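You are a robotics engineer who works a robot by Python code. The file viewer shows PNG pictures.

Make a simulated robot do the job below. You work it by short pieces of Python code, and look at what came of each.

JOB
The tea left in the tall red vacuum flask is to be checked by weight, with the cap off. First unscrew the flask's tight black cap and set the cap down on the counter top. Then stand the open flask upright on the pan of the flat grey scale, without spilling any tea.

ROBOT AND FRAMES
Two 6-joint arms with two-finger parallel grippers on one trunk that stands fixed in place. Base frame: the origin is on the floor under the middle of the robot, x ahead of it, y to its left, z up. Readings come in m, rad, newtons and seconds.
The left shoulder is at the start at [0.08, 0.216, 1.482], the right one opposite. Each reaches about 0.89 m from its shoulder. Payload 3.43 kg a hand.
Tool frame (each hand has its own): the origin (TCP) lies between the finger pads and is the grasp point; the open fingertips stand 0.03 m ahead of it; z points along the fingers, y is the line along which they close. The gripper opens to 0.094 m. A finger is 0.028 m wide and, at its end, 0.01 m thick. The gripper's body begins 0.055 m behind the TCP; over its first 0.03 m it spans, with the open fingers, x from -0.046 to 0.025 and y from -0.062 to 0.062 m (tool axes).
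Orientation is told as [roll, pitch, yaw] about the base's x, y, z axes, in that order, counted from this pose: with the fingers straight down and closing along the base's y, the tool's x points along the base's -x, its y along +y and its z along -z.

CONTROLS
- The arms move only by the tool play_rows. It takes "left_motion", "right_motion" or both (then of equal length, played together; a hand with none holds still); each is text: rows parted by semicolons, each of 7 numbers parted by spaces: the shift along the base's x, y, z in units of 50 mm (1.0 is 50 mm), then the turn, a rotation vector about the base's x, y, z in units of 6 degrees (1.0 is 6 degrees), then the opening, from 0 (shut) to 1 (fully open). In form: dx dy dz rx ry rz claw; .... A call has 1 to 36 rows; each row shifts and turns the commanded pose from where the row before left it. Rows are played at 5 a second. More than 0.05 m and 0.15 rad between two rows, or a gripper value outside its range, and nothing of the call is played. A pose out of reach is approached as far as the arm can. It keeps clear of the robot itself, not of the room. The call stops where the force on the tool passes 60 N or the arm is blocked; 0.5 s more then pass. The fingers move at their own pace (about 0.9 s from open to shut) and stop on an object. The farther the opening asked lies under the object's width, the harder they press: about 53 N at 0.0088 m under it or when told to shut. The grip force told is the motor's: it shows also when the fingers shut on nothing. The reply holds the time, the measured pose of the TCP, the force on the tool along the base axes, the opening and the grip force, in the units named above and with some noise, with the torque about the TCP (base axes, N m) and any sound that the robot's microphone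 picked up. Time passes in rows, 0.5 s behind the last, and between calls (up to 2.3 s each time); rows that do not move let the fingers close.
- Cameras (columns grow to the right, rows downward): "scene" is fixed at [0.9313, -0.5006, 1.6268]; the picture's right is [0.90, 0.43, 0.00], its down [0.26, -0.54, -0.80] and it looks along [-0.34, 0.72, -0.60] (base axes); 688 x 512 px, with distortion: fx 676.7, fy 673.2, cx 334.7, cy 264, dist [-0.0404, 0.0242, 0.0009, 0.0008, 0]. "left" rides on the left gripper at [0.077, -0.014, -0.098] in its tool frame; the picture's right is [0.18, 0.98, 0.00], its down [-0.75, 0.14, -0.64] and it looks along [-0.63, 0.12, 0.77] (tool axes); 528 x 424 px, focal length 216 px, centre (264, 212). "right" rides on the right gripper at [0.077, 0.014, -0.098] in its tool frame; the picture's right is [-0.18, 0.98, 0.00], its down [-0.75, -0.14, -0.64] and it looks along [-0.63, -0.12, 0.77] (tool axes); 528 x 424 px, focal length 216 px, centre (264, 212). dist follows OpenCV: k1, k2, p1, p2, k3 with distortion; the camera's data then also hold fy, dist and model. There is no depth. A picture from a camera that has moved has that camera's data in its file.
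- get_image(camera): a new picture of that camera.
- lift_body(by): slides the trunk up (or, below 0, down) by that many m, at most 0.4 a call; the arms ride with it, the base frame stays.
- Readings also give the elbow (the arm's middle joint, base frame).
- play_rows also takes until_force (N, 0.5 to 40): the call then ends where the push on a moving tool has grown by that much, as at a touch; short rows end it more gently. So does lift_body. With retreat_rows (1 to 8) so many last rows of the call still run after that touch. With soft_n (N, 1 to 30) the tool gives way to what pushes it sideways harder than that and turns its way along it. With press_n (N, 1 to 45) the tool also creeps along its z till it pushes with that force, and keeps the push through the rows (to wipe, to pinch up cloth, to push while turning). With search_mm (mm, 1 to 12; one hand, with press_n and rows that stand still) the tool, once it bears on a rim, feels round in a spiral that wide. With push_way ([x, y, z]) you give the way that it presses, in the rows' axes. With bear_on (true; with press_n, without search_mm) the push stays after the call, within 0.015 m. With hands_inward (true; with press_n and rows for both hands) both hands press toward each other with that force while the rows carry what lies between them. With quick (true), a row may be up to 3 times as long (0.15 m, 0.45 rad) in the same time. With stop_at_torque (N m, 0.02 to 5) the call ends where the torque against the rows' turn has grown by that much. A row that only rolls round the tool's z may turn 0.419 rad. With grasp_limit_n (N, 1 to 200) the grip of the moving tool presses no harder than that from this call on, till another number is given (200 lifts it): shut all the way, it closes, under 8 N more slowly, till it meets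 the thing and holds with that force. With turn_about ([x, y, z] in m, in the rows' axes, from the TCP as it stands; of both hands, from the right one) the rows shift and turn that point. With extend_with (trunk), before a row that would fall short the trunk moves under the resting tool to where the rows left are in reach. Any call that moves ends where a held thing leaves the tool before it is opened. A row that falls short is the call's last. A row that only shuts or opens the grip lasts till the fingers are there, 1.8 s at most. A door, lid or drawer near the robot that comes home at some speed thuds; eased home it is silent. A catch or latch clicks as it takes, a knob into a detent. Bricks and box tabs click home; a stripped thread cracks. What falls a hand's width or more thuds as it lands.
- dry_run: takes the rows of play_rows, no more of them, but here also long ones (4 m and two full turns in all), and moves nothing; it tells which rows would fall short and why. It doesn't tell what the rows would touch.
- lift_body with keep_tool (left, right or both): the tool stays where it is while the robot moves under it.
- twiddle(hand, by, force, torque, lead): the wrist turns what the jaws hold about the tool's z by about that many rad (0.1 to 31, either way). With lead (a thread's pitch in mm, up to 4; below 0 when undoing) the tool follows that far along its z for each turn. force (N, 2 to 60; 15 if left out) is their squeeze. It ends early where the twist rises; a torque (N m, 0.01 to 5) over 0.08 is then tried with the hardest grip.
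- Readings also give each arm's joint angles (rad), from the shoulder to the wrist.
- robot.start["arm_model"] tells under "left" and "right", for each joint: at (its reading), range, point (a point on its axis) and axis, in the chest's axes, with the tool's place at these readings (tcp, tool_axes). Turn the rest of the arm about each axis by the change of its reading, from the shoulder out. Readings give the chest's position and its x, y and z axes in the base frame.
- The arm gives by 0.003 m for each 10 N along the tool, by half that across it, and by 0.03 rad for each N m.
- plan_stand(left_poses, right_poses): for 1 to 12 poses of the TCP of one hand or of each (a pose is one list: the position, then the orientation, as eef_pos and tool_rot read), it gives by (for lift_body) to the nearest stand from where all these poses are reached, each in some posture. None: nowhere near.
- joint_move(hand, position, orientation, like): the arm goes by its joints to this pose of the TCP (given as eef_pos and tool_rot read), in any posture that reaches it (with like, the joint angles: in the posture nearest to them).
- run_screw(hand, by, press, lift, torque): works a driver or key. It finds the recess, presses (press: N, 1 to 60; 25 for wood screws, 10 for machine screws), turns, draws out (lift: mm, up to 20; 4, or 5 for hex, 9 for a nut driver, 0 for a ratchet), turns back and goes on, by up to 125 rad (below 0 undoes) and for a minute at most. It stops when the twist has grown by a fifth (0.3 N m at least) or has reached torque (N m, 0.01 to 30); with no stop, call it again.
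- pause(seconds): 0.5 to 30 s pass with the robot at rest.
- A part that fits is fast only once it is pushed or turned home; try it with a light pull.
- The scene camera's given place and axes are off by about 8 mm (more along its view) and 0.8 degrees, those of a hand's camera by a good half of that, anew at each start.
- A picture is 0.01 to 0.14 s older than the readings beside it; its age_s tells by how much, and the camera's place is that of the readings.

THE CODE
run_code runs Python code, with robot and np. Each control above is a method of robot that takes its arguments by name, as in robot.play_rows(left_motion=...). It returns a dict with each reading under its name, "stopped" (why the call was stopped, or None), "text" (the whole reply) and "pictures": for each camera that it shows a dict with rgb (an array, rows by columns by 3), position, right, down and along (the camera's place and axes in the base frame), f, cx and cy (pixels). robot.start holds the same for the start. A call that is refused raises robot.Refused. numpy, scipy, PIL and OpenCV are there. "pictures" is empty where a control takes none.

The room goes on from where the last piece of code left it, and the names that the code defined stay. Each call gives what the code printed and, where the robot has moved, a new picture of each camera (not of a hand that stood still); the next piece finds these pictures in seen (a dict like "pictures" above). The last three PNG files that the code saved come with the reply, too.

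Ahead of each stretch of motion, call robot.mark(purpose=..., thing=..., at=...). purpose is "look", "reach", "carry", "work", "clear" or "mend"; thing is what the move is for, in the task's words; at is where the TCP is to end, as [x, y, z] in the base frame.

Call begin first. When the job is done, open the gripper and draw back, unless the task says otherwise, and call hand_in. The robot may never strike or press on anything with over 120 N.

Request:
begin()

```text
The code runs in /workdir/runs/start0.
time_s: 0.0
left_eef_pos: [0.6826, 0.2144, 1.1703]
left_tool_rot: [0.0, 0.0, 0.0]
left_wrist_force: [-0.9, -1.0, 0.8]
left_wrist_torque: [0.01, 0.0, 0.02]
left_width: 0.0939
left_grasp_force: 0.0
left_joint angles: [0.0, 0.862, 0.0, 1.147, 0.0, -2.011, 0.0]
left_elbow: [0.3775, 0.2168, 1.2728]
right_eef_pos: [0.682, -0.2159, 1.1617]
right_tool_rot: [0.001, -0.002, -0.001]
right_wrist_force: [0.6, 0.4, 0.3]
right_wrist_torque: [-0.01, -0.01, 0.0]
right_width: 0.0939
right_grasp_force: 0.0
right_joint angles: [0.0, 0.853, 0.0, 1.141, 0.0, -1.993, 0.0]
right_elbow: [0.3777, -0.216, 1.2709]
trunk travel left (down, up): [-0.813, 0.027]
chest position: [0.0018, -0.0007, 1.4811]
chest axes: [[1.0, 0.0, -0.0004], [0.0, 1.0, 0.0], [0.0004, 0.0, 1.0]]
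at 0 s; pictures: scene, right, left
```

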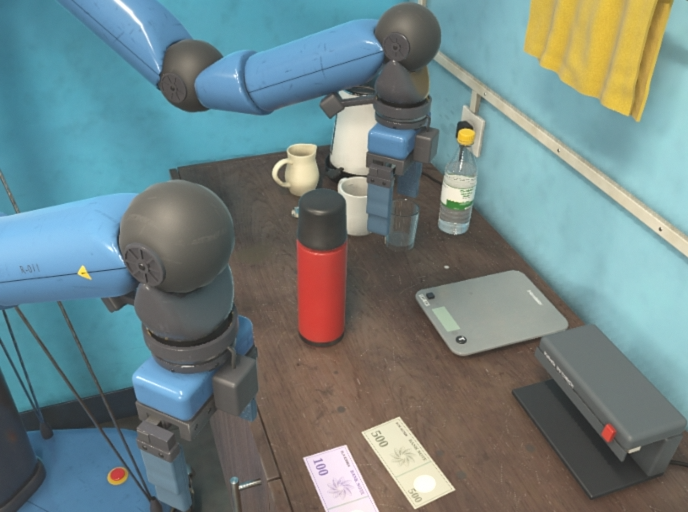

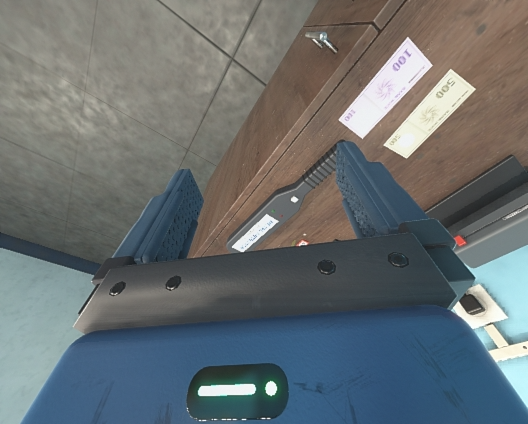

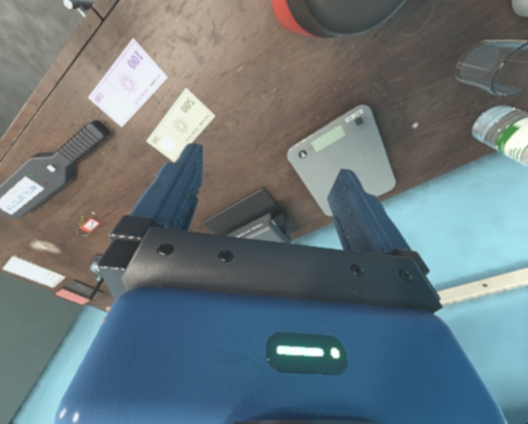

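```python
import pprint
from PIL import Image
s=robot.start
print(s.keys())
for k,v in s['pictures'].items():
    print(k,{a:b for a,b in v.items() if a!='rgb'})
pprint.pprint(s['arm_model'])
P=s['pictures']
Image.fromarray(P['scene']['rgb']).resize((1376*1,1024),Image.LANCZOS).save('s0.png')
Image.fromarray(P['left']['rgb']).resize((1056,848),Image.LANCZOS).save('l0.png')
Image.fromarray(P['right']['rgb']).resize((1056,848),Image.LANCZOS).save('r0.png')
```

```text
dict_keys(['stopped', 'text', 'time_s', 'left_eef_pos', 'left_tool_rot', 'left_wrist_force', 'left_wrist_torque', 'left_width', 'left_grasp_force', 'left_joint angles', 'left_elbow', 'right_eef_pos', 'right_tool_rot', 'right_wrist_force', 'right_wrist_torque', 'right_width', 'right_grasp_force', 'right_joint angles', 'right_elbow', 'trunk travel left (down, up)', 'chest position', 'chest axes', 'pictures', 'arm_model'])
scene {'position': array([ 0.9313, -0.5006,  1.6268]), 'right': array([0.9038, 0.428 , 0.    ]), 'down': array([ 0.2558, -0.5402, -0.8017]), 'along': array([-0.3431,  0.7246, -0.5977]), 'f': 676.7, 'cx': 334.7, 'cy': 264.0, 'fy': 673.2, 'dist': array([-0.0404,  0.0242,  0.0009,  0.0008,  0.    ]), 'model': 'radial', 'age_s': 0.08}
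right {'position': array([ 0.6071, -0.202 ,  1.2611]), 'right': array([ 1.838e-01,  9.829e-01, -2.000e-04]), 'down': array([ 0.754 , -0.1409,  0.6415]), 'along': array([ 0.6306, -0.1181, -0.7671]), 'f': 216.5, 'cx': 264.0, 'cy': 212.0, 'age_s': 0.029}
left {'position': array([0.6062, 0.1998, 1.2675]), 'right': array([-1.844e-01,  9.829e-01, -4.000e-04]), 'down': array([0.7531, 0.1415, 0.6425]), 'along': array([ 0.6315,  0.1182, -0.7663]), 'f': 216.5, 'cx': 264.0, 'cy': 212.0, 'age_s': 0.02}
{'left': {'at': [0.0, 0.86289, 0.0, 1.14738, 0.00017, -2.0101, 0.00035],
          'axis': [[-0.0004, 0.0, 1.0],
                   [0.0, -1.0, 0.0],
                   [0.0, 0.0, 0.0],
                   [0.0, -1.0, 0.0],
                   [-0.9048, 0.0, -0.4258],
                   [-0.0001, -1.0, 0.0002],
                   [-0.0006, 0.0002, 1.0]],
          'point': [[0.0794, 0.2156, 0.1021],
                    [0.0795, 0.2156, 0.0002],
                    [0.1621, 0.2156, -0.0704],
                    [0.379, 0.2156, -0.2072],
                    [0.4867, 0.2157, -0.1974],
                    [0.6821, 0.2157, -0.1055],
                    [0.6821, 0.2156, -0.1755]],
          'range': [[-1.8675, 1.8675],
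                    [-1.15192, 2.16421],
                    [0.0, 0.0],
                    [0.03491, 2.56563],
                    [-2.86234, 2.86234],
                    [-2.00713, 2.00713],
                    [-3.00197, 3.00197]],
          'slides': [False, False, False, False, False, False, False],
          'tcp': [0.6822, 0.2156, -0.3105],
          'tool_axes': [[-1.0, -0.0003, -0.0006],
                        [-0.0003, 1.0, -0.0002],
                        [0.0006, -0.0002, -1.0]]},
 'right': {'at': [0.0, 0.85294, 0.0, 1.14057, -0.00017, -1.99352, -0.00017],
           'axis': [[0.0004, 0.0, -1.0],
                    [0.0, -1.0, 0.0],
                    [0.0, 0.0, 0.0],
                    [0.0, -1.0, 0.0],
                    [0.9118, 0.0, 0.4106],
                    [0.0, -1.0, 0.0002],
                    [0.0004, -0.0002, -1.0]],
           'point': [[0.0794, -0.2156, 0.1021],
                     [0.0795, -0.2156, 0.0002],
                     [0.1614, -0.2156, -0.0713],
                     [0.3769, -0.2156, -0.2102],
                     [0.4847, -0.2156, -0.2022],
                     [0.6816, -0.2156, -0.1135],
                     [0.6817, -0.2156, -0.1835]],
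           'range': [[-1.8675, 1.8675],
                     [-1.15192, 2.16421],
                     [0.0, 0.0],
                     [0.03491, 2.56563],
                     [-2.86234, 2.86234],
                     [-2.00713, 2.00713],
                     [-3.00197, 3.00197]],
           'slides': [False, False, False, False, False, False, False],
           'tcp': [0.6817, -0.2156, -0.3185],
           'tool_axes': [[-1.0, -0.0002, -0.0004],
                         [-0.0002, 1.0, -0.0002],
                         [0.0004, -0.0002, -1.0]]}}
at 0 s; pictures: s0.png, l0.png, r0.png
```

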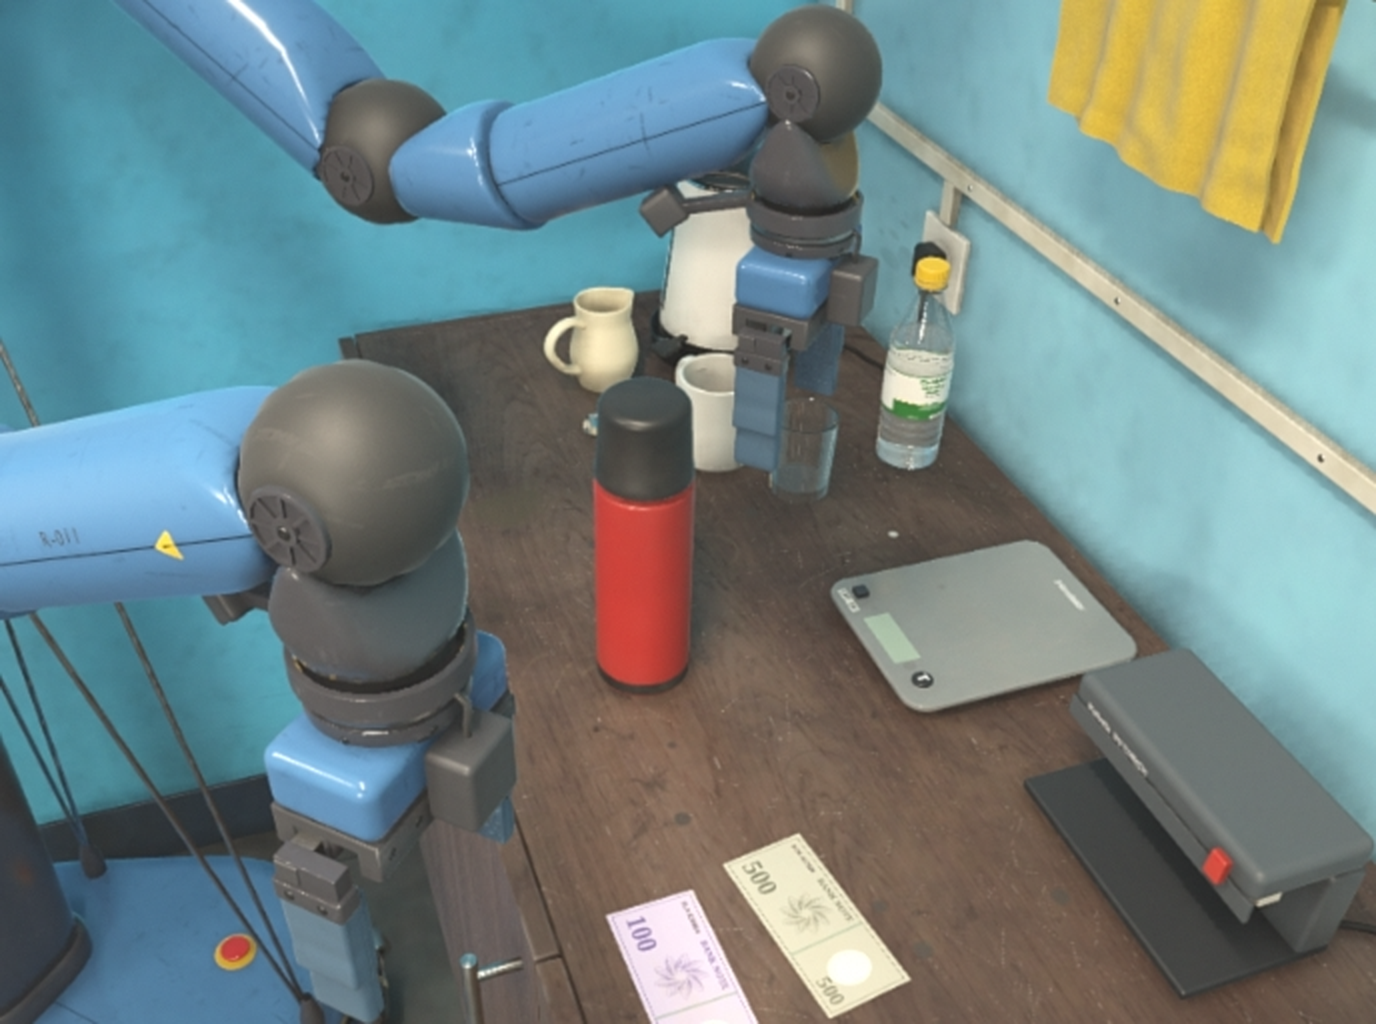

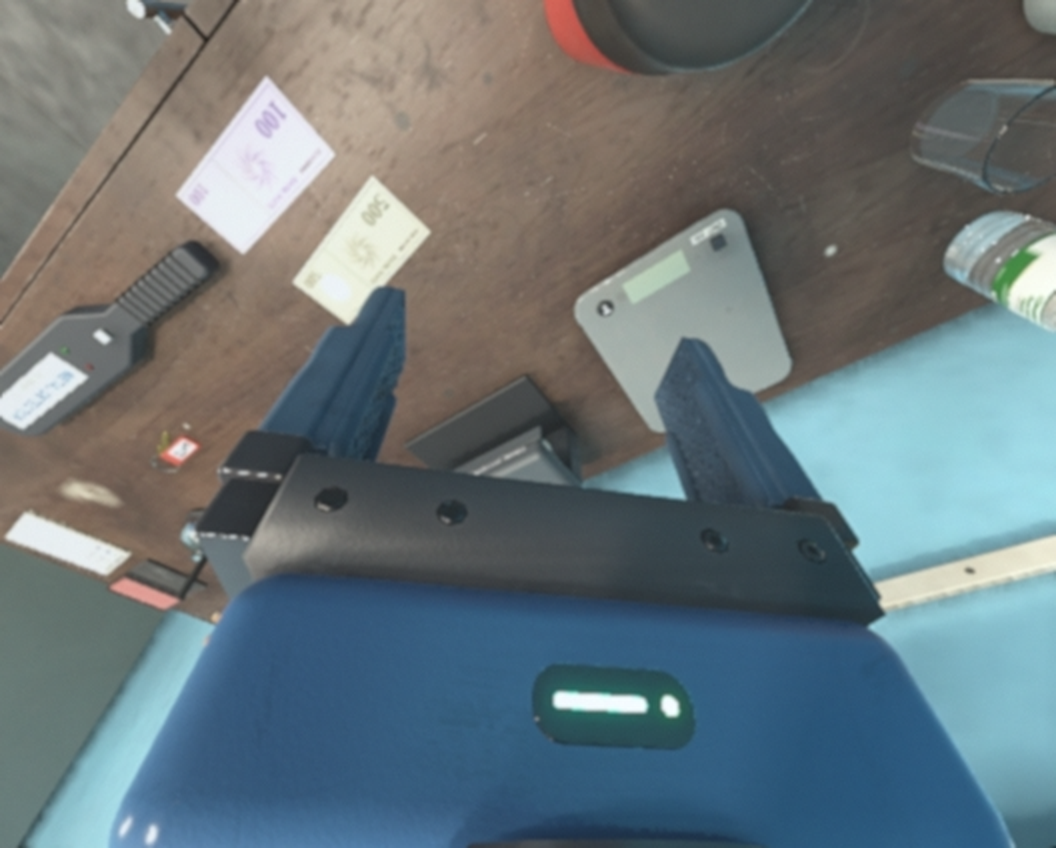

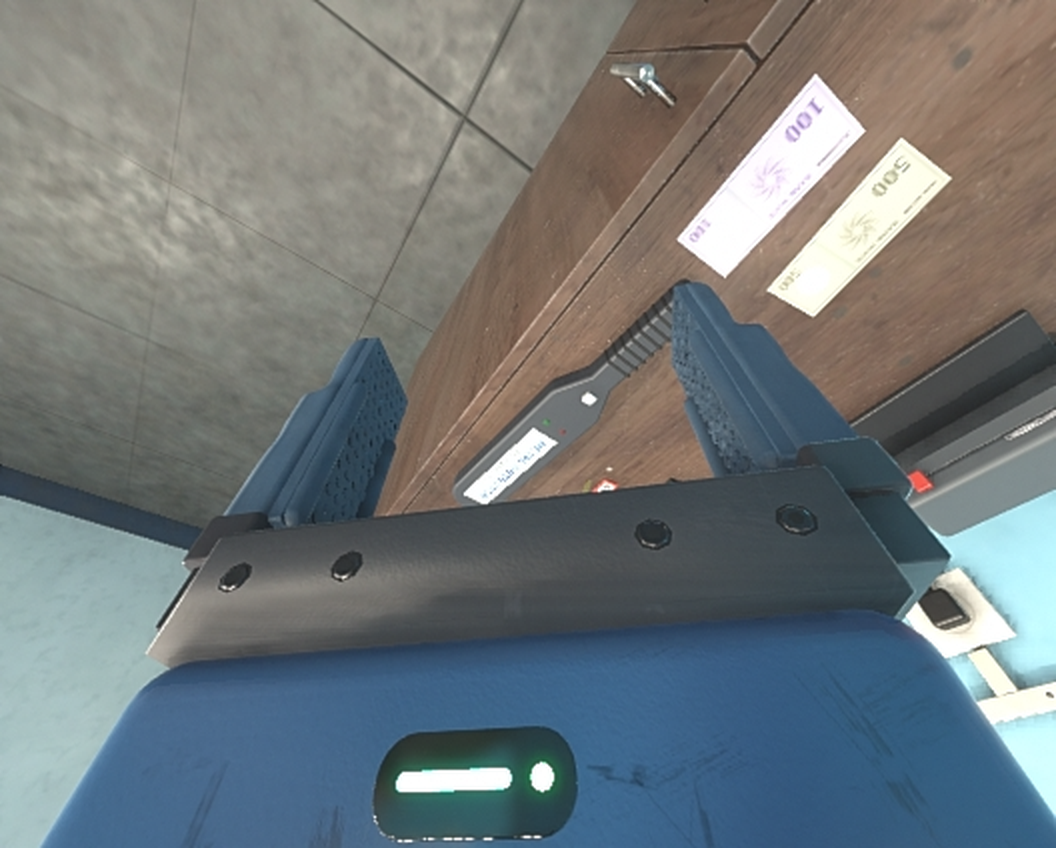

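```python
import cv2
from scipy.spatial.transform import Rotation as Rot
def ray(c,u,v):
    if 'dist' in c:
        K=np.array([[c['f'],0,c['cx']],[0,c['fy'],c['cy']],[0,0,1]])
        x,y=cv2.undistortPoints(np.array([[[u,v]]],float),K,np.array(c['dist']))[0,0]
    else:
        x=(u-c['cx'])/c['f'];y=(v-c['cy'])/c['f']
    d=np.array(c['along'])+x*np.array(c['right'])+y*np.array(c['down'])
    return np.array(c['position']),d/np.linalg.norm(d)
def proj(c,p):
    q=np.atleast_2d(p)-np.array(c['position'])
    x=q@c['right']/(q@c['along']);y=q@c['down']/(q@c['along'])
    if 'dist' in c:
        k1,k2,p1,p2,k3=c['dist'];r2=x*x+y*y;g=1+k1*r2+k2*r2*r2
        x,y=x*g+2*p1*x*y+p2*(r2+2*x*x),y*g+p1*(r2+2*y*y)+2*p2*x*y
    return np.c_[c['f']*x+c['cx'],c.get('fy',c['f'])*y+c['cy']]
def tri(rs):
    A=np.zeros((3,3));b=np.zeros(3)
    for o,d in rs:
        M=np.eye(3)-np.outer(d,d);A+=M;b+=M@o
    p=np.linalg.solve(A,b)
    return p,[round(float(np.linalg.norm(np.cross(p-o,d))),4) for o,d in rs]
def onz(c,u,v,z):
    o,d=ray(c,u,v);return o+d*(z-o[2])/d[2]
np.set_printoptions(precision=4,suppress=True)
S,L,R=P['scene'],P['left'],P['right']
h=lambda u,v:((u+.5)/2-.5,(v+.5)/2-.5)
M=[((606,914),(267,76),(816,73)),((692,891),(335,153),(865,131)),((723,864),(372,176),(901,138)),((799,834),(431,231),(951,177)),((833,1017),(293,282),(767,290)),((910,980),None,(812,316)),((922,679),(605,308),None),((861,592),(718,242),None),((893,534),(830,250),None),((1025,779),(527,375),(1022,310)),((470,962),(135,8),(646,72))]
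for m in M:
    rs=[ray(c,*h(*x)) for c,x in zip((S,L,R),m) if x]
    print(m,tri(rs), tri(rs[1:]) if len(rs)==3 else '')
im=Image.fromarray(S['rgb']).crop((270,170,390,360)).resize((720,1140),Image.BICUBIC);im.save('a.png')
im=Image.fromarray(S['rgb']).crop((400,250,590,370)).resize((1140,720),Image.BICUBIC);im.save('b.png')
```

```text
((606, 914), (267, 76), (816, 73)) (array([0.6477, 0.0072, 0.8565]), [0.0069, 0.0042, 0.0061]) (array([0.6517, 0.0066, 0.8469]), [0.0006, 0.0006])
((692, 891), (335, 153), (865, 131)) (array([0.6912, 0.0523, 0.8556]), [0.0054, 0.003, 0.0059]) (array([0.6951, 0.0525, 0.8479]), [0.0021, 0.0021])
((723, 864), (372, 176), (901, 138)) (array([0.7017, 0.0816, 0.857 ]), [0.0056, 0.003, 0.0061]) (array([0.706 , 0.0821, 0.8482]), [0.0015, 0.0015])
((799, 834), (431, 231), (951, 177)) (array([0.7389, 0.1324, 0.8552]), [0.0043, 0.0024, 0.0057]) (array([0.7428, 0.1334, 0.8477]), [0.0024, 0.0024])
((833, 1017), (293, 282), (767, 290)) (array([ 0.8129, -0.    ,  0.8533]), [0.0044, 0.0034, 0.0065]) (array([ 0.8186, -0.0012,  0.8444]), [0.0027, 0.0027])
((910, 980), None, (812, 316)) (array([0.847 , 0.0389, 0.8666]), [0.0022, 0.0022]) 
((922, 679), (605, 308), None) (array([0.7715, 0.3059, 0.8798]), [0.0019, 0.0019]) 
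((861, 592), (718, 242), None) (array([0.6935, 0.3804, 0.8877]), [0.0022, 0.0022]) 
((893, 534), (830, 250), None) (array([0.6865, 0.4923, 0.8705]), [0.0041, 0.0041]) 
((1025, 779), (527, 375), (1022, 310)) (array([0.8748, 0.2463, 0.8623]), [0.0051, 0.0045, 0.0075]) (array([0.8812, 0.2487, 0.8526]), [0.0043, 0.0043])
((470, 962), (135, 8), (646, 72)) (array([ 0.6154, -0.0906,  0.8682]), [0.0326, 0.0264, 0.033]) (array([ 0.6312, -0.1079,  0.8002]), [0.0002, 0.0002])
at 0 s; pictures: a.png, b.png
```

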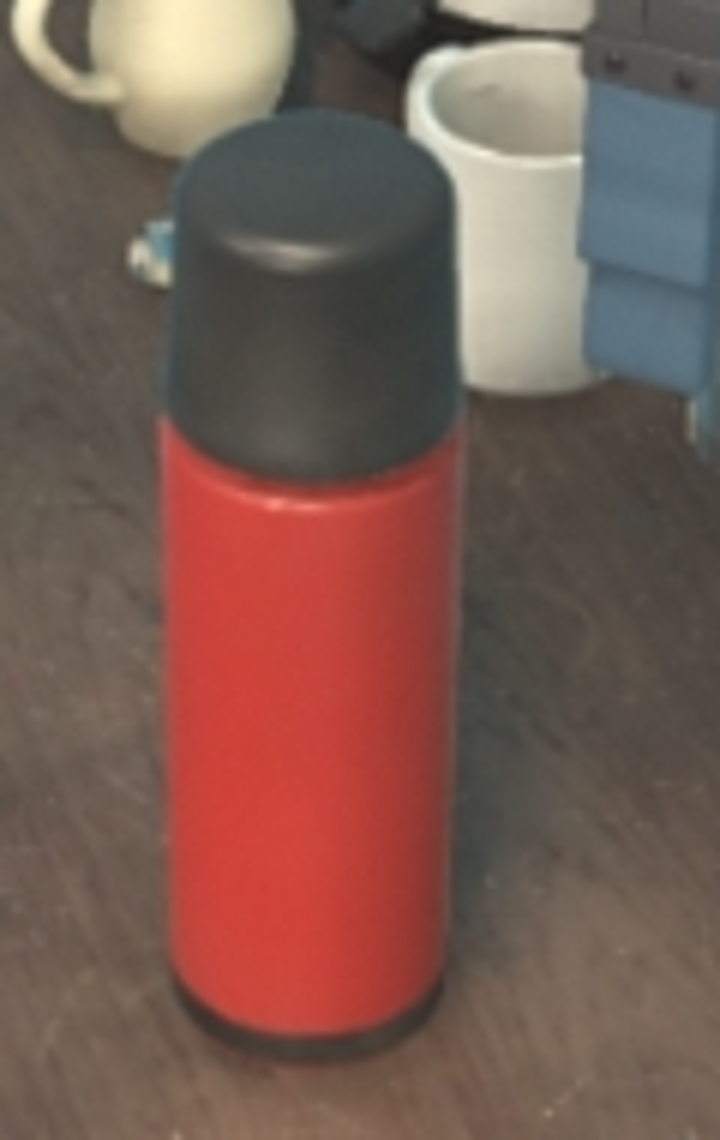

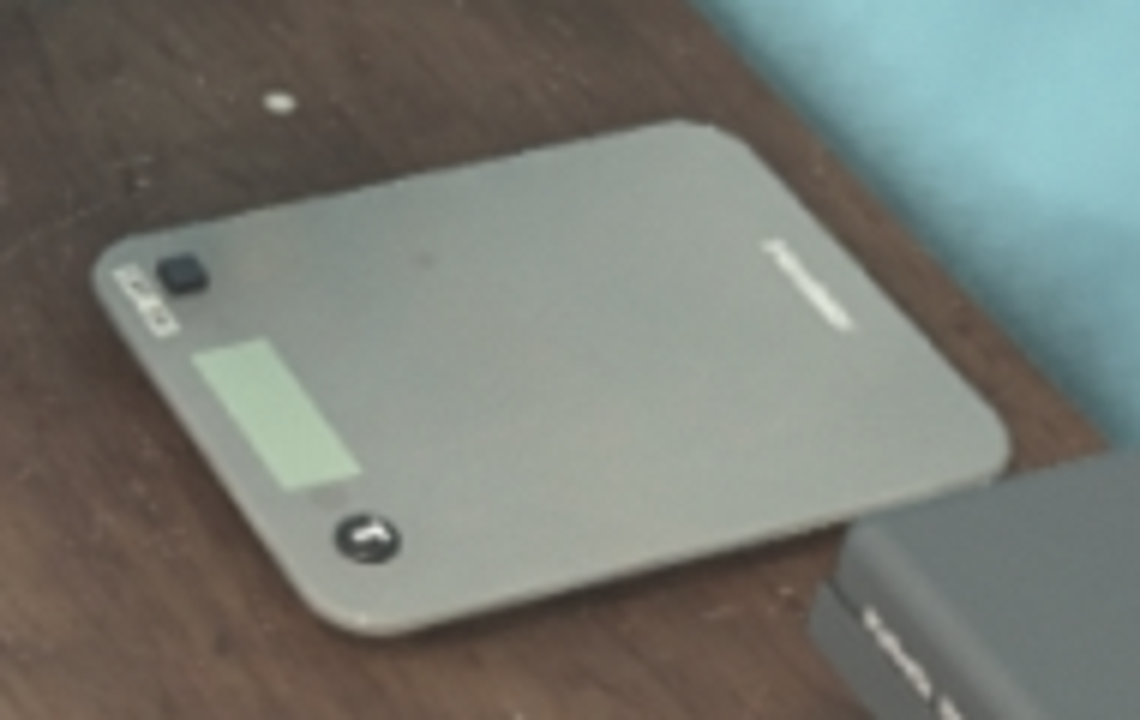

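```python
def avg(cam,n=6):
    ps=[robot.get_image(camera=cam)['pictures'][cam] for _ in range(n)]
    c=dict(ps[-1]);c['rgb']=np.mean([p['rgb'].astype(float) for p in ps],0).round().astype(np.uint8)
    for k in('position','right','down','along'): c[k]=np.mean([p[k] for p in ps],0)
    return c
from PIL import ImageDraw
def zoom(c,box,k,name,pts=None,grid=10):
    im=Image.fromarray(c['rgb']).crop(box).resize(((box[2]-box[0])*k,(box[3]-box[1])*k),Image.BICUBIC)
    d=ImageDraw.Draw(im)
    if grid:
        for u in range(-(-box[0]//grid)*grid,box[2],grid):
            x=(u-box[0]+.5)*k;d.line([x,0,x,8],fill='yellow');d.text((x+2,8),str(u),fill='yellow')
        for v in range(-(-box[1]//grid)*grid,box[3],grid):
            y=(v-box[1]+.5)*k;d.line([0,y,8,y],fill='yellow');d.text((10,y-4),str(v),fill='yellow')
    if pts is not None:
        for u,v in pts:
            x=(u-box[0]+.5)*k;y=(v-box[1]+.5)*k;d.ellipse([x-1,y-1,x+1,y+1],fill='lime')
    im.save(name)
S0,L0,R0=avg('scene'),avg('left'),avg('right')
print({k:L0[k] for k in('position','along')},{k:R0[k] for k in('position','along')})
zoom(S0,(290,400,470,512),7,'a.png');zoom(L0,(70,20,240,180),7,'b.png');zoom(R0,(320,20,490,180),7,'c.png')
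```

```text
{'position': array([0.6062, 0.1998, 1.2675]), 'along': array([ 0.6315,  0.1182, -0.7663])} {'position': array([ 0.6071, -0.202 ,  1.2611]), 'along': array([ 0.6306, -0.1181, -0.7671])}
at 0 s; pictures: a.png, b.png, c.png
```

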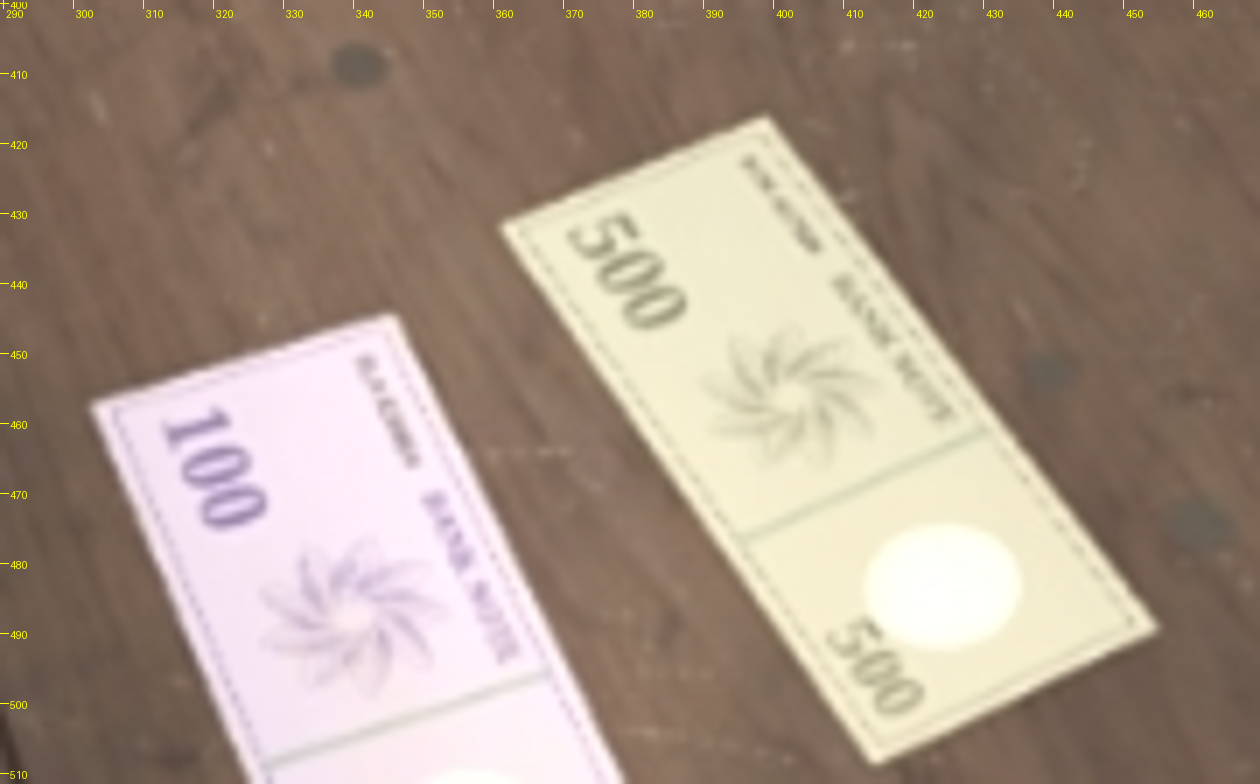

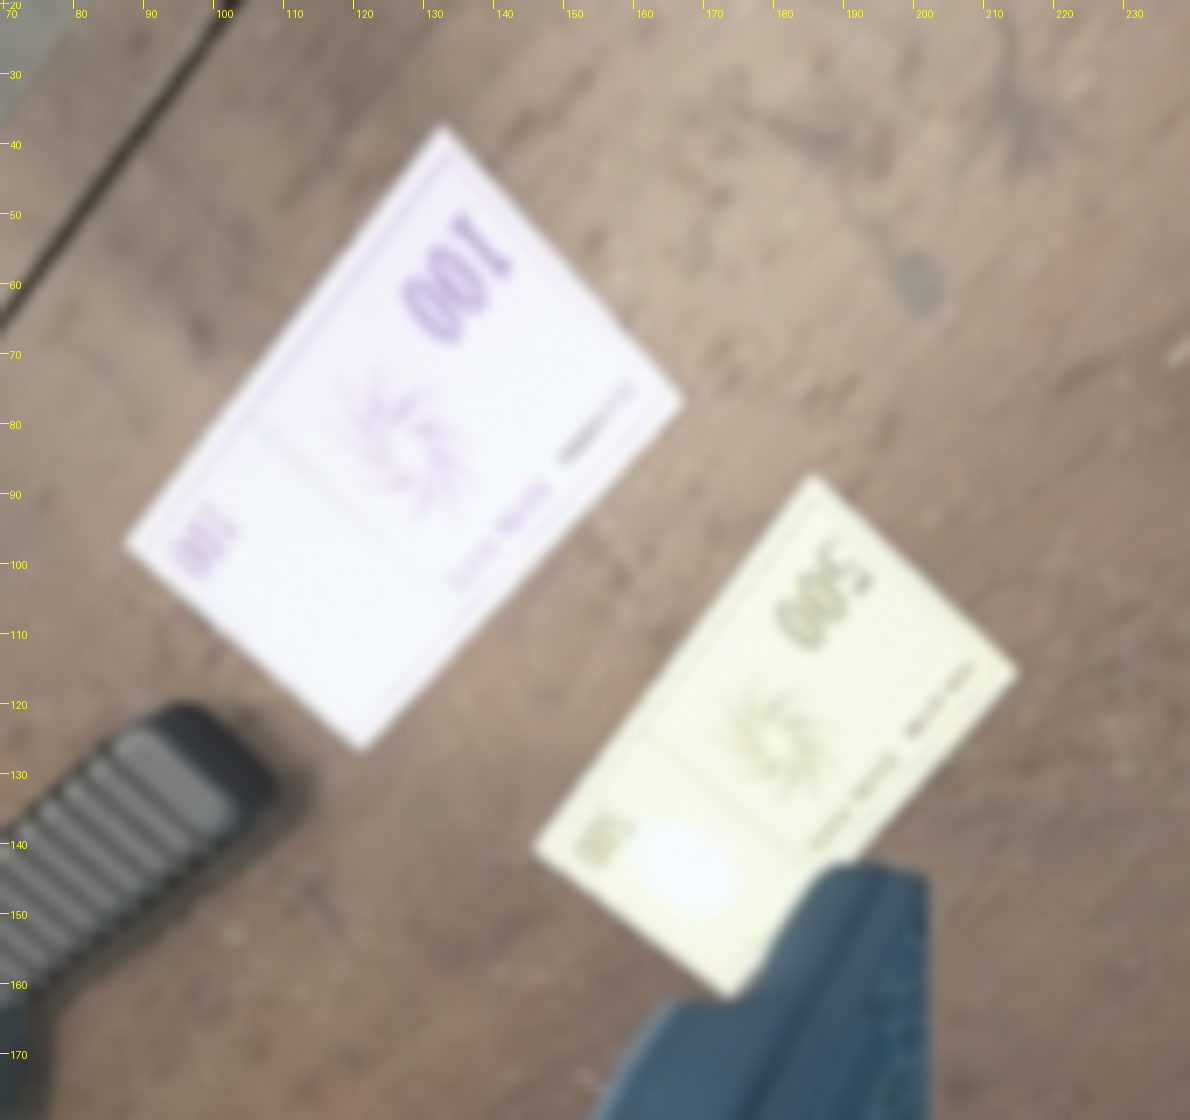

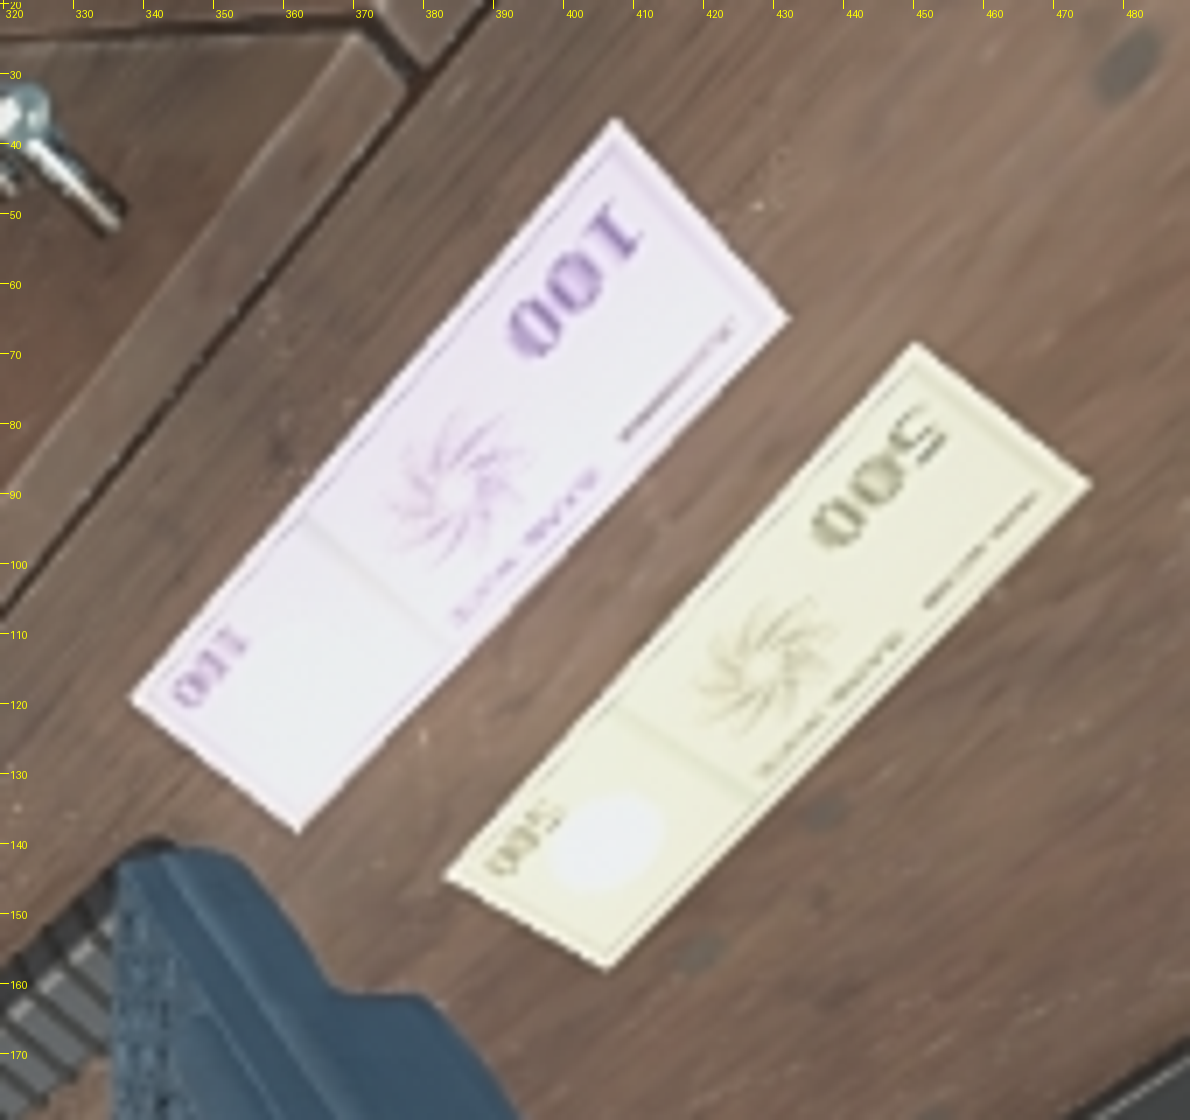

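```python
from scipy.optimize import least_squares
def zp(box,k): return lambda x,y:(box[0]+x/k-.5,box[1]+y/k-.5)
zs,zl,zr=zp((290,400),7),zp((70,20),7),zp((320,20),7)
zb=zp((400,250),6)
R0m=np.diag([-1.,1,-1])
def toolR(rpy): return Rot.from_euler('xyz',rpy).as_matrix()@R0m
def adj(c,p):
    # p: shift(3) and rotvec(3) in camera axes
    A=np.c_[c['right'],c['down'],c['along']]
    B=A@Rot.from_rotvec(p[3:]).as_matrix()
    o=dict(c);o['position']=c['position']+A@p[:3];o['right'],o['down'],o['along']=B.T
    return o
plane=[dict(S=zs(90,403),L=zl(443,121),R=zr(615,115)),dict(S=zs(395,312),L=zl(687,402),R=zr(792,319)),
 dict(L=zl(121,544),R=zr(128,699)),dict(L=zl(361,755),R=zr(298,835)),
 dict(S=zs(498,224),L=zl(813,470),R=zr(914,339)),dict(S=zs(768,114),L=zl(1021,673),R=zr(1094,485)),
 dict(S=zs(875,767),L=zl(530,849),R=zr(441,877)),dict(S=zs(1161,628),R=zr(606,972)),
 dict(S=zs(358,66),L=zl(920,284),R=zr(1128,66)),dict(S=zs(1200,527),R=zr(699,953)),dict(S=zs(1050,373),R=zr(824,814)),
 dict(S=zb(280,102),L=h(830,250))]
free=[dict(S=zb(368,538),L=h(605,308)),dict(S=zb(182,271),L=h(718,242)),dict(S=h(1025,779),L=h(527,375),R=h(1022,310)),
 dict(S=zb(192,354),L=h(679,249)),dict(S=zb(262,337),L=h(692,273)),dict(S=zb(363,473),L=h(635,305)),dict(S=zb(287,492),L=h(621,286))]
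scr={'L':[h(331,499),h(452,512),h(713,540),h(812,550)],'R':[h(234,577),h(347,566),h(653,534),h(796,519)]}
TP={'L':(np.array(s['left_eef_pos']),toolR(s['left_tool_rot'])),'R':(np.array(s['right_eef_pos']),toolR(s['right_tool_rot']))}
C0=dict(S=S0,L=L0,R=R0)
def unpack(x):
    cams={k:adj(C0[k],x[6*i:6*i+6]) for i,k in enumerate('SLR')}
    zc=x[18];g=x[19:23];pp=x[23:23+2*len(plane)].reshape(-1,2);fp=x[23+2*len(plane):].reshape(-1,3)
    return cams,zc,g,pp,fp
def res(x):
    cams,zc,g,pp,fp=unpack(x);r=[]
    r+=list(x[:6]/np.array([.005,.005,.008,.009,.009,.009]))
    for i in(1,2): r+=list(x[6*i:6*i+6]/np.array([.003,.003,.004,.005,.005,.005]))
    for m,p in zip(plane,pp):
        for k,uv in m.items(): r+=list((proj(cams[k],np.r_[p,zc])[0]-uv)/.4)
    for m,p in zip(free,fp):
        for k,uv in m.items(): r+=list((proj(cams[k],p)[0]-uv)/.6)
    r+=list((fp[[0,3,4,5,6],2]-fp[[0,3,4,5,6],2].mean())/.0007)
    for k in 'LR':
        for y,uv in zip((-g[0],-g[1],g[1],g[0]),scr[k]):
            r+=list((proj(cams[k],TP[k][0]+TP[k][1]@np.array([g[2],y,g[3]]))[0]-uv)/.7)
    return np.array(r)
x0=np.r_[np.zeros(18),.85,.04,.02,.02,-.065,np.concatenate([tri([ray(C0[k],*uv) for k,uv in m.items()])[0][:2] for m in plane]),np.concatenate([tri([ray(C0[k],*uv) for k,uv in m.items()])[0] for m in free])]
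o=least_squares(res,x0,x_scale=.01)
cams,zc,g,pp,fp=unpack(o.x);sd=np.sqrt(np.diag(np.linalg.inv(o.jac.T@o.jac)))
print(o.cost,len(o.fun)-len(x0),o.x[:18].reshape(3,6),sd[:19],zc,g,pp,fp,sep='\n')
print(o.fun.round(1))
cal={k:o.x[6*i:6*i+6].copy() for i,k in enumerate(['scene','left','right'])}
```

```text
17.842568541706637
61
[[ 0.0002  0.0061 -0.0036 -0.0073  0.004  -0.0103]
 [-0.0008  0.0019 -0.0053 -0.0056  0.0007  0.0058]
 [-0.0027 -0.0013  0.0028  0.0017  0.0035 -0.0037]]
[0.0037 0.0035 0.0053 0.0031 0.0033 0.0034 0.0018 0.002  0.0027 0.0033
 0.0032 0.0022 0.0013 0.002  0.0026 0.0031 0.0026 0.0021 0.0043]
0.8445456298835665
[ 0.0315  0.0172  0.0347 -0.0688]
[[ 0.6502  0.0039]
 [ 0.6952  0.0512]
 [ 0.7532 -0.0937]
 [ 0.7985 -0.0463]
 [ 0.7047  0.0804]
 [ 0.7439  0.1329]
 [ 0.8183 -0.0048]
 [ 0.8571  0.0474]
 [ 0.661   0.1066]
 [ 0.8567  0.0728]
 [ 0.8187  0.0951]
 [ 0.6918  0.5136]]
[[0.7807 0.3116 0.8626]
 [0.6989 0.3923 0.8672]
 [0.8828 0.2495 0.8512]
 [0.7125 0.3624 0.8627]
 [0.7293 0.3814 0.8626]
 [0.7717 0.3388 0.8623]
 [0.7553 0.3199 0.8626]]
[ 0.   1.2 -0.5 -0.8  0.4 -1.1 -0.3  0.6 -1.3 -1.1  0.1  1.2 -0.9 -0.4
  0.7  0.3  0.7 -0.7 -0.1  0.9 -0.1  0.2  0.8 -0.2  0.4  0.1  0.2 -0.
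 -0.4 -0.5 -0.  -0.   0.1  0.1  0.1  0.1 -0.2 -0.1 -0.2  0.5  0.1  0.1
  0.4  0.1  0.1 -0.8  0.1  0.2 -0.7 -0.3 -0.3  0.4  0.1  0.3  0.5 -0.1
  0.1 -0.  -0.1 -0.2  0.4 -0.2  0.  -0.4 -0.2  0.  -0.4 -0.6 -0.3  0.9
 -0.2 -0.7 -0.5  0.5 -0.5 -0.1  0.   0.5 -0.2  0.2  0.2  0.2 -0.2  0.1
  0.1  0.2 -0.3  1.4 -0.1  0.6  1.1 -0.  -0.5  0.7  0.5  0.5  1.5 -0.6
 -0.6 -1.7  0.5 -1.1 -1.  -0.6  0.2  0.   0.  -0.2  0.   0.2  0.1 -0.4
  0.1 -0.1 -0.7  0.  -0.4  0.4  0.3 -0.3  0.9  0.   0.6  0.2 -0.1 -0.2
 -0.2 -0.1 -0.3]
at 0 s; pictures: none, as the robot has not moved
```

```python
Sc,Lc,Rc=cams['S'],cams['L'],cams['R']
za=zp((270,170),6)
pn=onz(Sc,*za(310,1062),zc);print('near foot',pn)
d=(pn-Sc['position'])[:2];d/=np.linalg.norm(d)
ctr=pn[:2]+d*.036
def axd(c,uv,ctr):
    o,dd=ray(c,*uv);t=((ctr-o[:2])@dd[:2])/(dd[:2]@dd[:2]);p=o+t*dd;return round(float(np.linalg.norm(p[:2]-ctr)),4),round(float(p[2]),4)
print(ctr)
for q in[(172,195),(456,195),(165,405),(462,405),(162,425),(464,430),(170,960),(450,955)]: print(q,axd(Sc,za(*q),ctr))
def hitcyl(c,uv,ctr,r):
    o,dd=ray(c,*uv);a=dd[:2]@dd[:2];b=2*(o[:2]-ctr)@dd[:2];cc=(o[:2]-ctr)@(o[:2]-ctr)-r*r
    return [(o+t*dd)[2] for t in sorted(np.roots([a,b,cc]).real)]
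print('top far',hitcyl(Sc,za(315,110),ctr,.031),'top near',hitcyl(Sc,za(310,255),ctr,.031),'cap bottom',hitcyl(Sc,za(312,481),ctr,.036),'red bot',hitcyl(Sc,za(310,1037),ctr,.038))
for n,q in dict(a=(75,245),b=(710,112),c=(1040,465),d=(335,648)).items(): print('scale',n,onz(Sc,*zb(*q),.8626))
for n,q in dict(glass=(800,485),mug=(718,452),bottle=(908,452),jug=(605,378),kettle=(720,350),small=(592,425),edge1=(578,1020),edge2=(512,830),edge3=(357,337),back1=(960,425),back2=(1168,645),uv1=(1025,779),uv2=(1183,995),far=(660,292)).items(): print(n,onz(Sc,*h(*q),zc))
zoom(L0,(250,0,440,60),6,'b.png')
zoom(S0,(280,180,365,265),12,'a.png')
```

```text
near foot [0.5756 0.213  0.8445]
[0.5595 0.2453]
(172, 195) (0.033, 1.1028)
(456, 195) (0.0358, 1.1029)
(165, 405) (0.0361, 1.0407)
(462, 405) (0.0386, 1.0408)
(162, 425) (0.037, 1.0346)
(464, 430) (0.0393, 1.0331)
(170, 960) (0.0391, 0.8512)
(450, 955) (0.0392, 0.8528)
top far [np.float64(1.1443143600965122), np.float64(1.1075946088678381)] top near [np.float64(1.1045262035954628), np.float64(1.06470630109742)] cap bottom [np.float64(1.0419089084717537), np.float64(0.9897810384567467)] red bot [np.float64(0.8559326319567127), np.float64(0.7831308328038804)]
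scale a [0.6651 0.3956 0.8626]
scale b [0.8197 0.5447 0.8626]
scale c [0.9416 0.4234 0.8626]
scale d [0.7855 0.2674 0.8626]
glass [0.5837 0.5496 0.8445]
mug [0.4862 0.5674 0.8445]
bottle [0.6627 0.6553 0.8445]
jug [0.3123 0.6477 0.8445]
kettle [0.402  0.7634 0.8445]
small [0.3454 0.5551 0.8445]
edge1 [ 0.6725 -0.0764  0.8445]
edge2 [0.5532 0.0413 0.8445]
edge3 [0.0074 0.6018 0.8445]
back1 [0.6969 0.7304 0.8445]
back2 [0.9568 0.4663 0.8445]
uv1 [0.8821 0.2578 0.8445]
uv2 [1.0236 0.1135 0.8445]
far [0.276  0.8638 0.8445]
at 0 s; pictures: b.png, a.png
```

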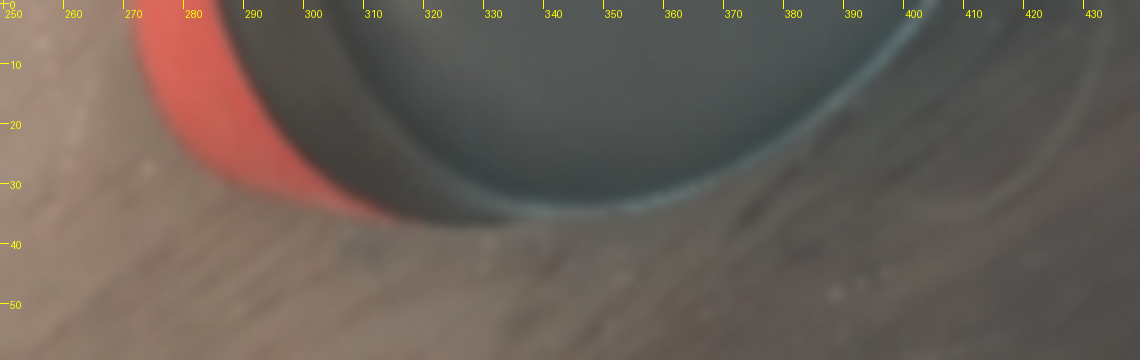

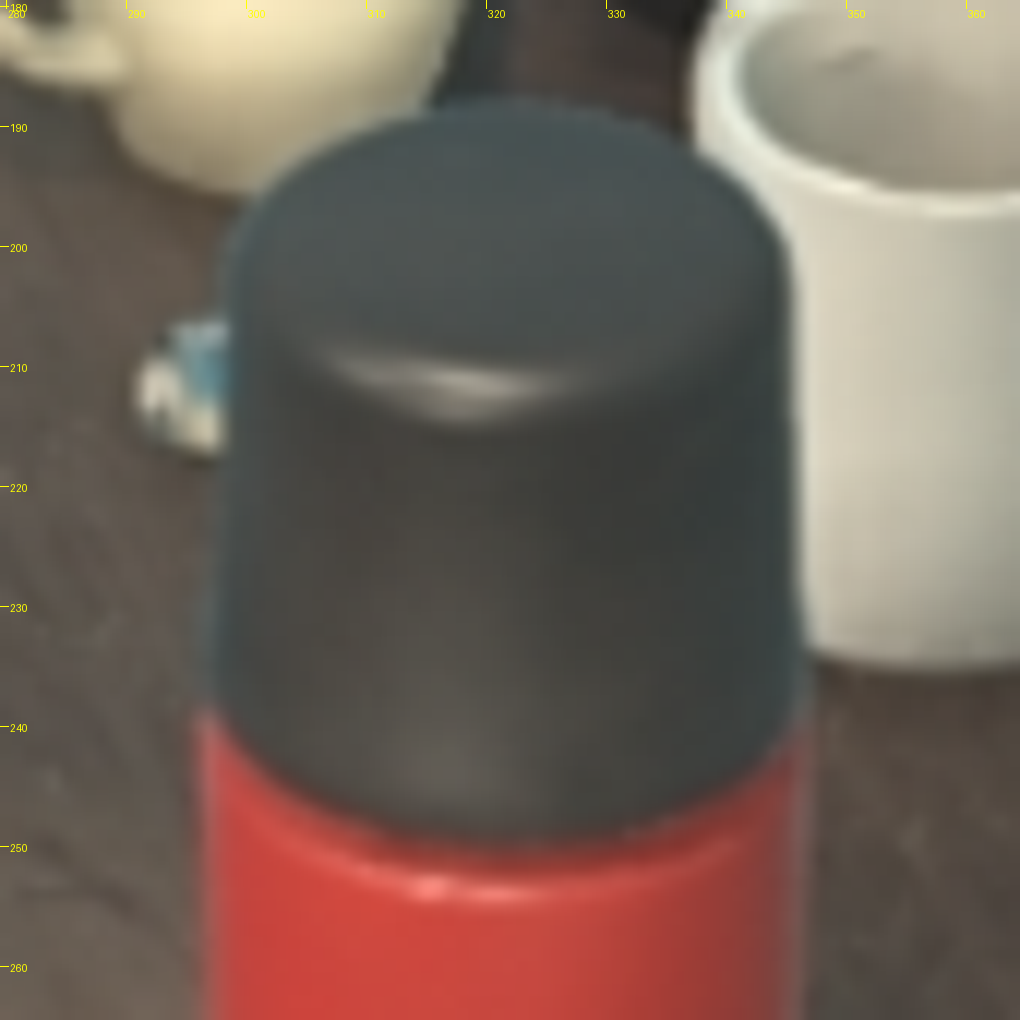

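```python
z1,z2=zp((280,180),12),zp((250,0),6)
obs=[(0,Sc,[z1(*q) for q in[(228,262),(280,168),(400,113),(510,99),(630,116),(740,182),(792,262)]]),
(0,Lc,[z2(*q) for q in[(560,218),(650,212),(760,172),(850,110),(935,10),(335,10),(375,95),(440,172)]]),
(1,Sc,[z1(*q) for q in[(205,670),(250,757),(350,822),(510,852),(660,824),(760,760),(806,680)]]),
(1,Lc,[z2(*q) for q in[(218,10),(245,90),(290,155),(350,203),(410,224),(470,229)]]),
(2,Sc,[za(*q) for q in[(170,950),(200,998),(250,1026),(310,1037),(380,1020),(430,982),(450,945)]]),
(2,Lc,[z2(*q) for q in[(133,10),(145,80),(178,140),(225,180)]])]
def res2(x):
    r=[]
    for i,c,pts in obs:
        for uv in pts: r.append(np.linalg.norm(onz(c,*uv,x[3+2*i])[:2]-x[:2])-x[2+2*i])
    return np.array(r)*1000
o2=least_squares(res2,[.56,.245,.034,1.1,.037,1.04,.039,.856],x_scale=.01);print(o2.x,o2.fun.round(1))
import inspect
print([m for m in dir(robot) if not m.startswith('_')])
```

```text
[0.5627 0.2419 0.0355 1.107  0.0381 1.0459 0.0383 0.8612] [-1.8 -1.2  0.2  1.1  0.3 -2.5 -1.2  1.2  1.2  1.3  1.3  0.3 -1.  -0.1
  0.9 -0.3 -1.   0.   1.1  0.1 -1.3 -0.8 -0.9  0.1  0.4  0.7  0.8  1.
  1.9  0.9  0.6  0.9 -1.2 -2.1 -0.7  0.1  0.4 -0.1 -0.7]
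['Refused', 'start']
at 0 s; pictures: none, as the robot has not moved
```

```python
AM=s['arm_model']
def fk(hand,q,cz,pts=False):
    m=AM[hand];Rm=np.eye(3);t=np.zeros(3);js=[]
    for i in range(7):
        a=np.array(m['axis'][i]);p=np.array(m['point'][i]);js.append(Rm@p+t)
        Ri=Rot.from_rotvec(a*(q[i]-m['at'][i])).as_matrix()
        t=t+Rm@(p-Ri@p);Rm=Rm@Ri
    c=np.array([0.0005,0,cz])
    out=(Rm@np.array(m['tcp'])+t+c,Rm@np.array(m['tool_axes']).T)
    return out+(np.array(js)+c,) if pts else out
def ik(hand,p,Rt,cz,q0):
    idx=[0,1,3,4,5,6];rg=np.array(AM[hand]['range'])[idx].copy();rg[2,0]=.22
    def f(x):
        q=np.zeros(7);q[idx]=x;a,b=fk(hand,q,cz);return np.r_[a-p,.3*Rot.from_matrix(b@Rt.T).as_rotvec()]
    o=least_squares(f,np.clip(np.array(q0)[idx],rg[:,0]+1e-3,rg[:,1]-1e-3),bounds=(rg[:,0],rg[:,1]));q=np.zeros(7);q[idx]=o.x
    return q.round(3),round(float(np.linalg.norm(o.fun)),4)
D=np.pi/180
for cz in(1.32,1.34,1.36):
    print(cz)
    for n,hd,p,rpy,q0 in[('pre','left',(.46,.243,.98),(0,-82*D,0),[0,0,0,1.8,0,0,0]),('hold','left',(.562,.243,.98),(0,-82*D,0),[0,0,0,1.8,0,0,0]),('mid','left',(.68,.33,1.03),(0,-82*D,10*D),[0,0,0,1.8,0,0,0]),('scale','left',(.815,.42,.998),(0,-82*D,15*D),[0,0.5,0,1,0,0,0]),
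      ('cap','right',(.562,.243,1.08),(0,0,-2.0),[-.7,1,0,.7,0,-1.7,2.7]),('capup','right',(.562,.243,1.16),(0,0,-2.0),[-.7,1,0,.7,0,-1.7,2.7]),('put','right',(.615,.10,.88),(0,0,3),[-.5,1,0,.7,0,-1.3,-2.5])]:
        print('  ',n,*ik(hd,np.array(p),toolR(rpy),cz,q0))
```

```text
1.32
   pre [ 0.154 -0.496  0.     2.26   0.436 -0.367 -0.432] 0.0
   hold [ 0.098 -0.199  0.     2.046  0.236 -0.427 -0.229] 0.0
   mid [ 0.195  0.178  0.     1.789  0.04  -0.537 -0.037] 0.0
   scale [ 0.275  0.62   0.     1.003  0.066 -0.193 -0.067] 0.0
   cap [-0.76   1.201  0.     0.677  0.    -1.879  2.761] 0.0
   capup [-0.76   1.325  0.     0.669  0.    -1.995  2.761] 0.0
   put [-0.533  0.881  0.     0.702  0.    -1.583 -2.467] 0.0
1.34
   pre [ 0.154 -0.498  0.     2.199  0.52  -0.31  -0.521] 0.0
   hold [ 0.098 -0.206  0.     1.989  0.274 -0.365 -0.271] 0.0
   mid [ 0.195  0.164  0.     1.743  0.045 -0.476 -0.043] 0.0
   scale [ 0.275  0.628  0.     0.926  0.103 -0.124 -0.104] 0.0
   cap [-0.76   1.18   0.     0.659  0.    -1.839  2.761] 0.0
   capup [-0.76   1.289  0.     0.683  0.    -1.972  2.761] 0.0
   put [-0.533  0.899  0.     0.602  0.    -1.502 -2.467] 0.0
1.36
   pre [ 0.154 -0.497  0.     2.135  0.636 -0.258 -0.642] 0.0
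   hold [ 0.098 -0.21   0.     1.929  0.328 -0.305 -0.328] 0.0
   mid [ 0.195  0.154  0.     1.692  0.051 -0.416 -0.049] 0.0
   scale [ 0.275  0.643  0.     0.836  0.259 -0.05  -0.261] 0.0
   cap [-0.76   1.163  0.     0.632  0.    -1.795  2.761] 0.0
   capup [-0.76   1.256  0.     0.689  0.    -1.945  2.761] 0.0
   put [-0.533  0.942  0.     0.452  0.    -1.395 -2.467] 0.0
at 0 s; pictures: none, as the robot has not moved
```

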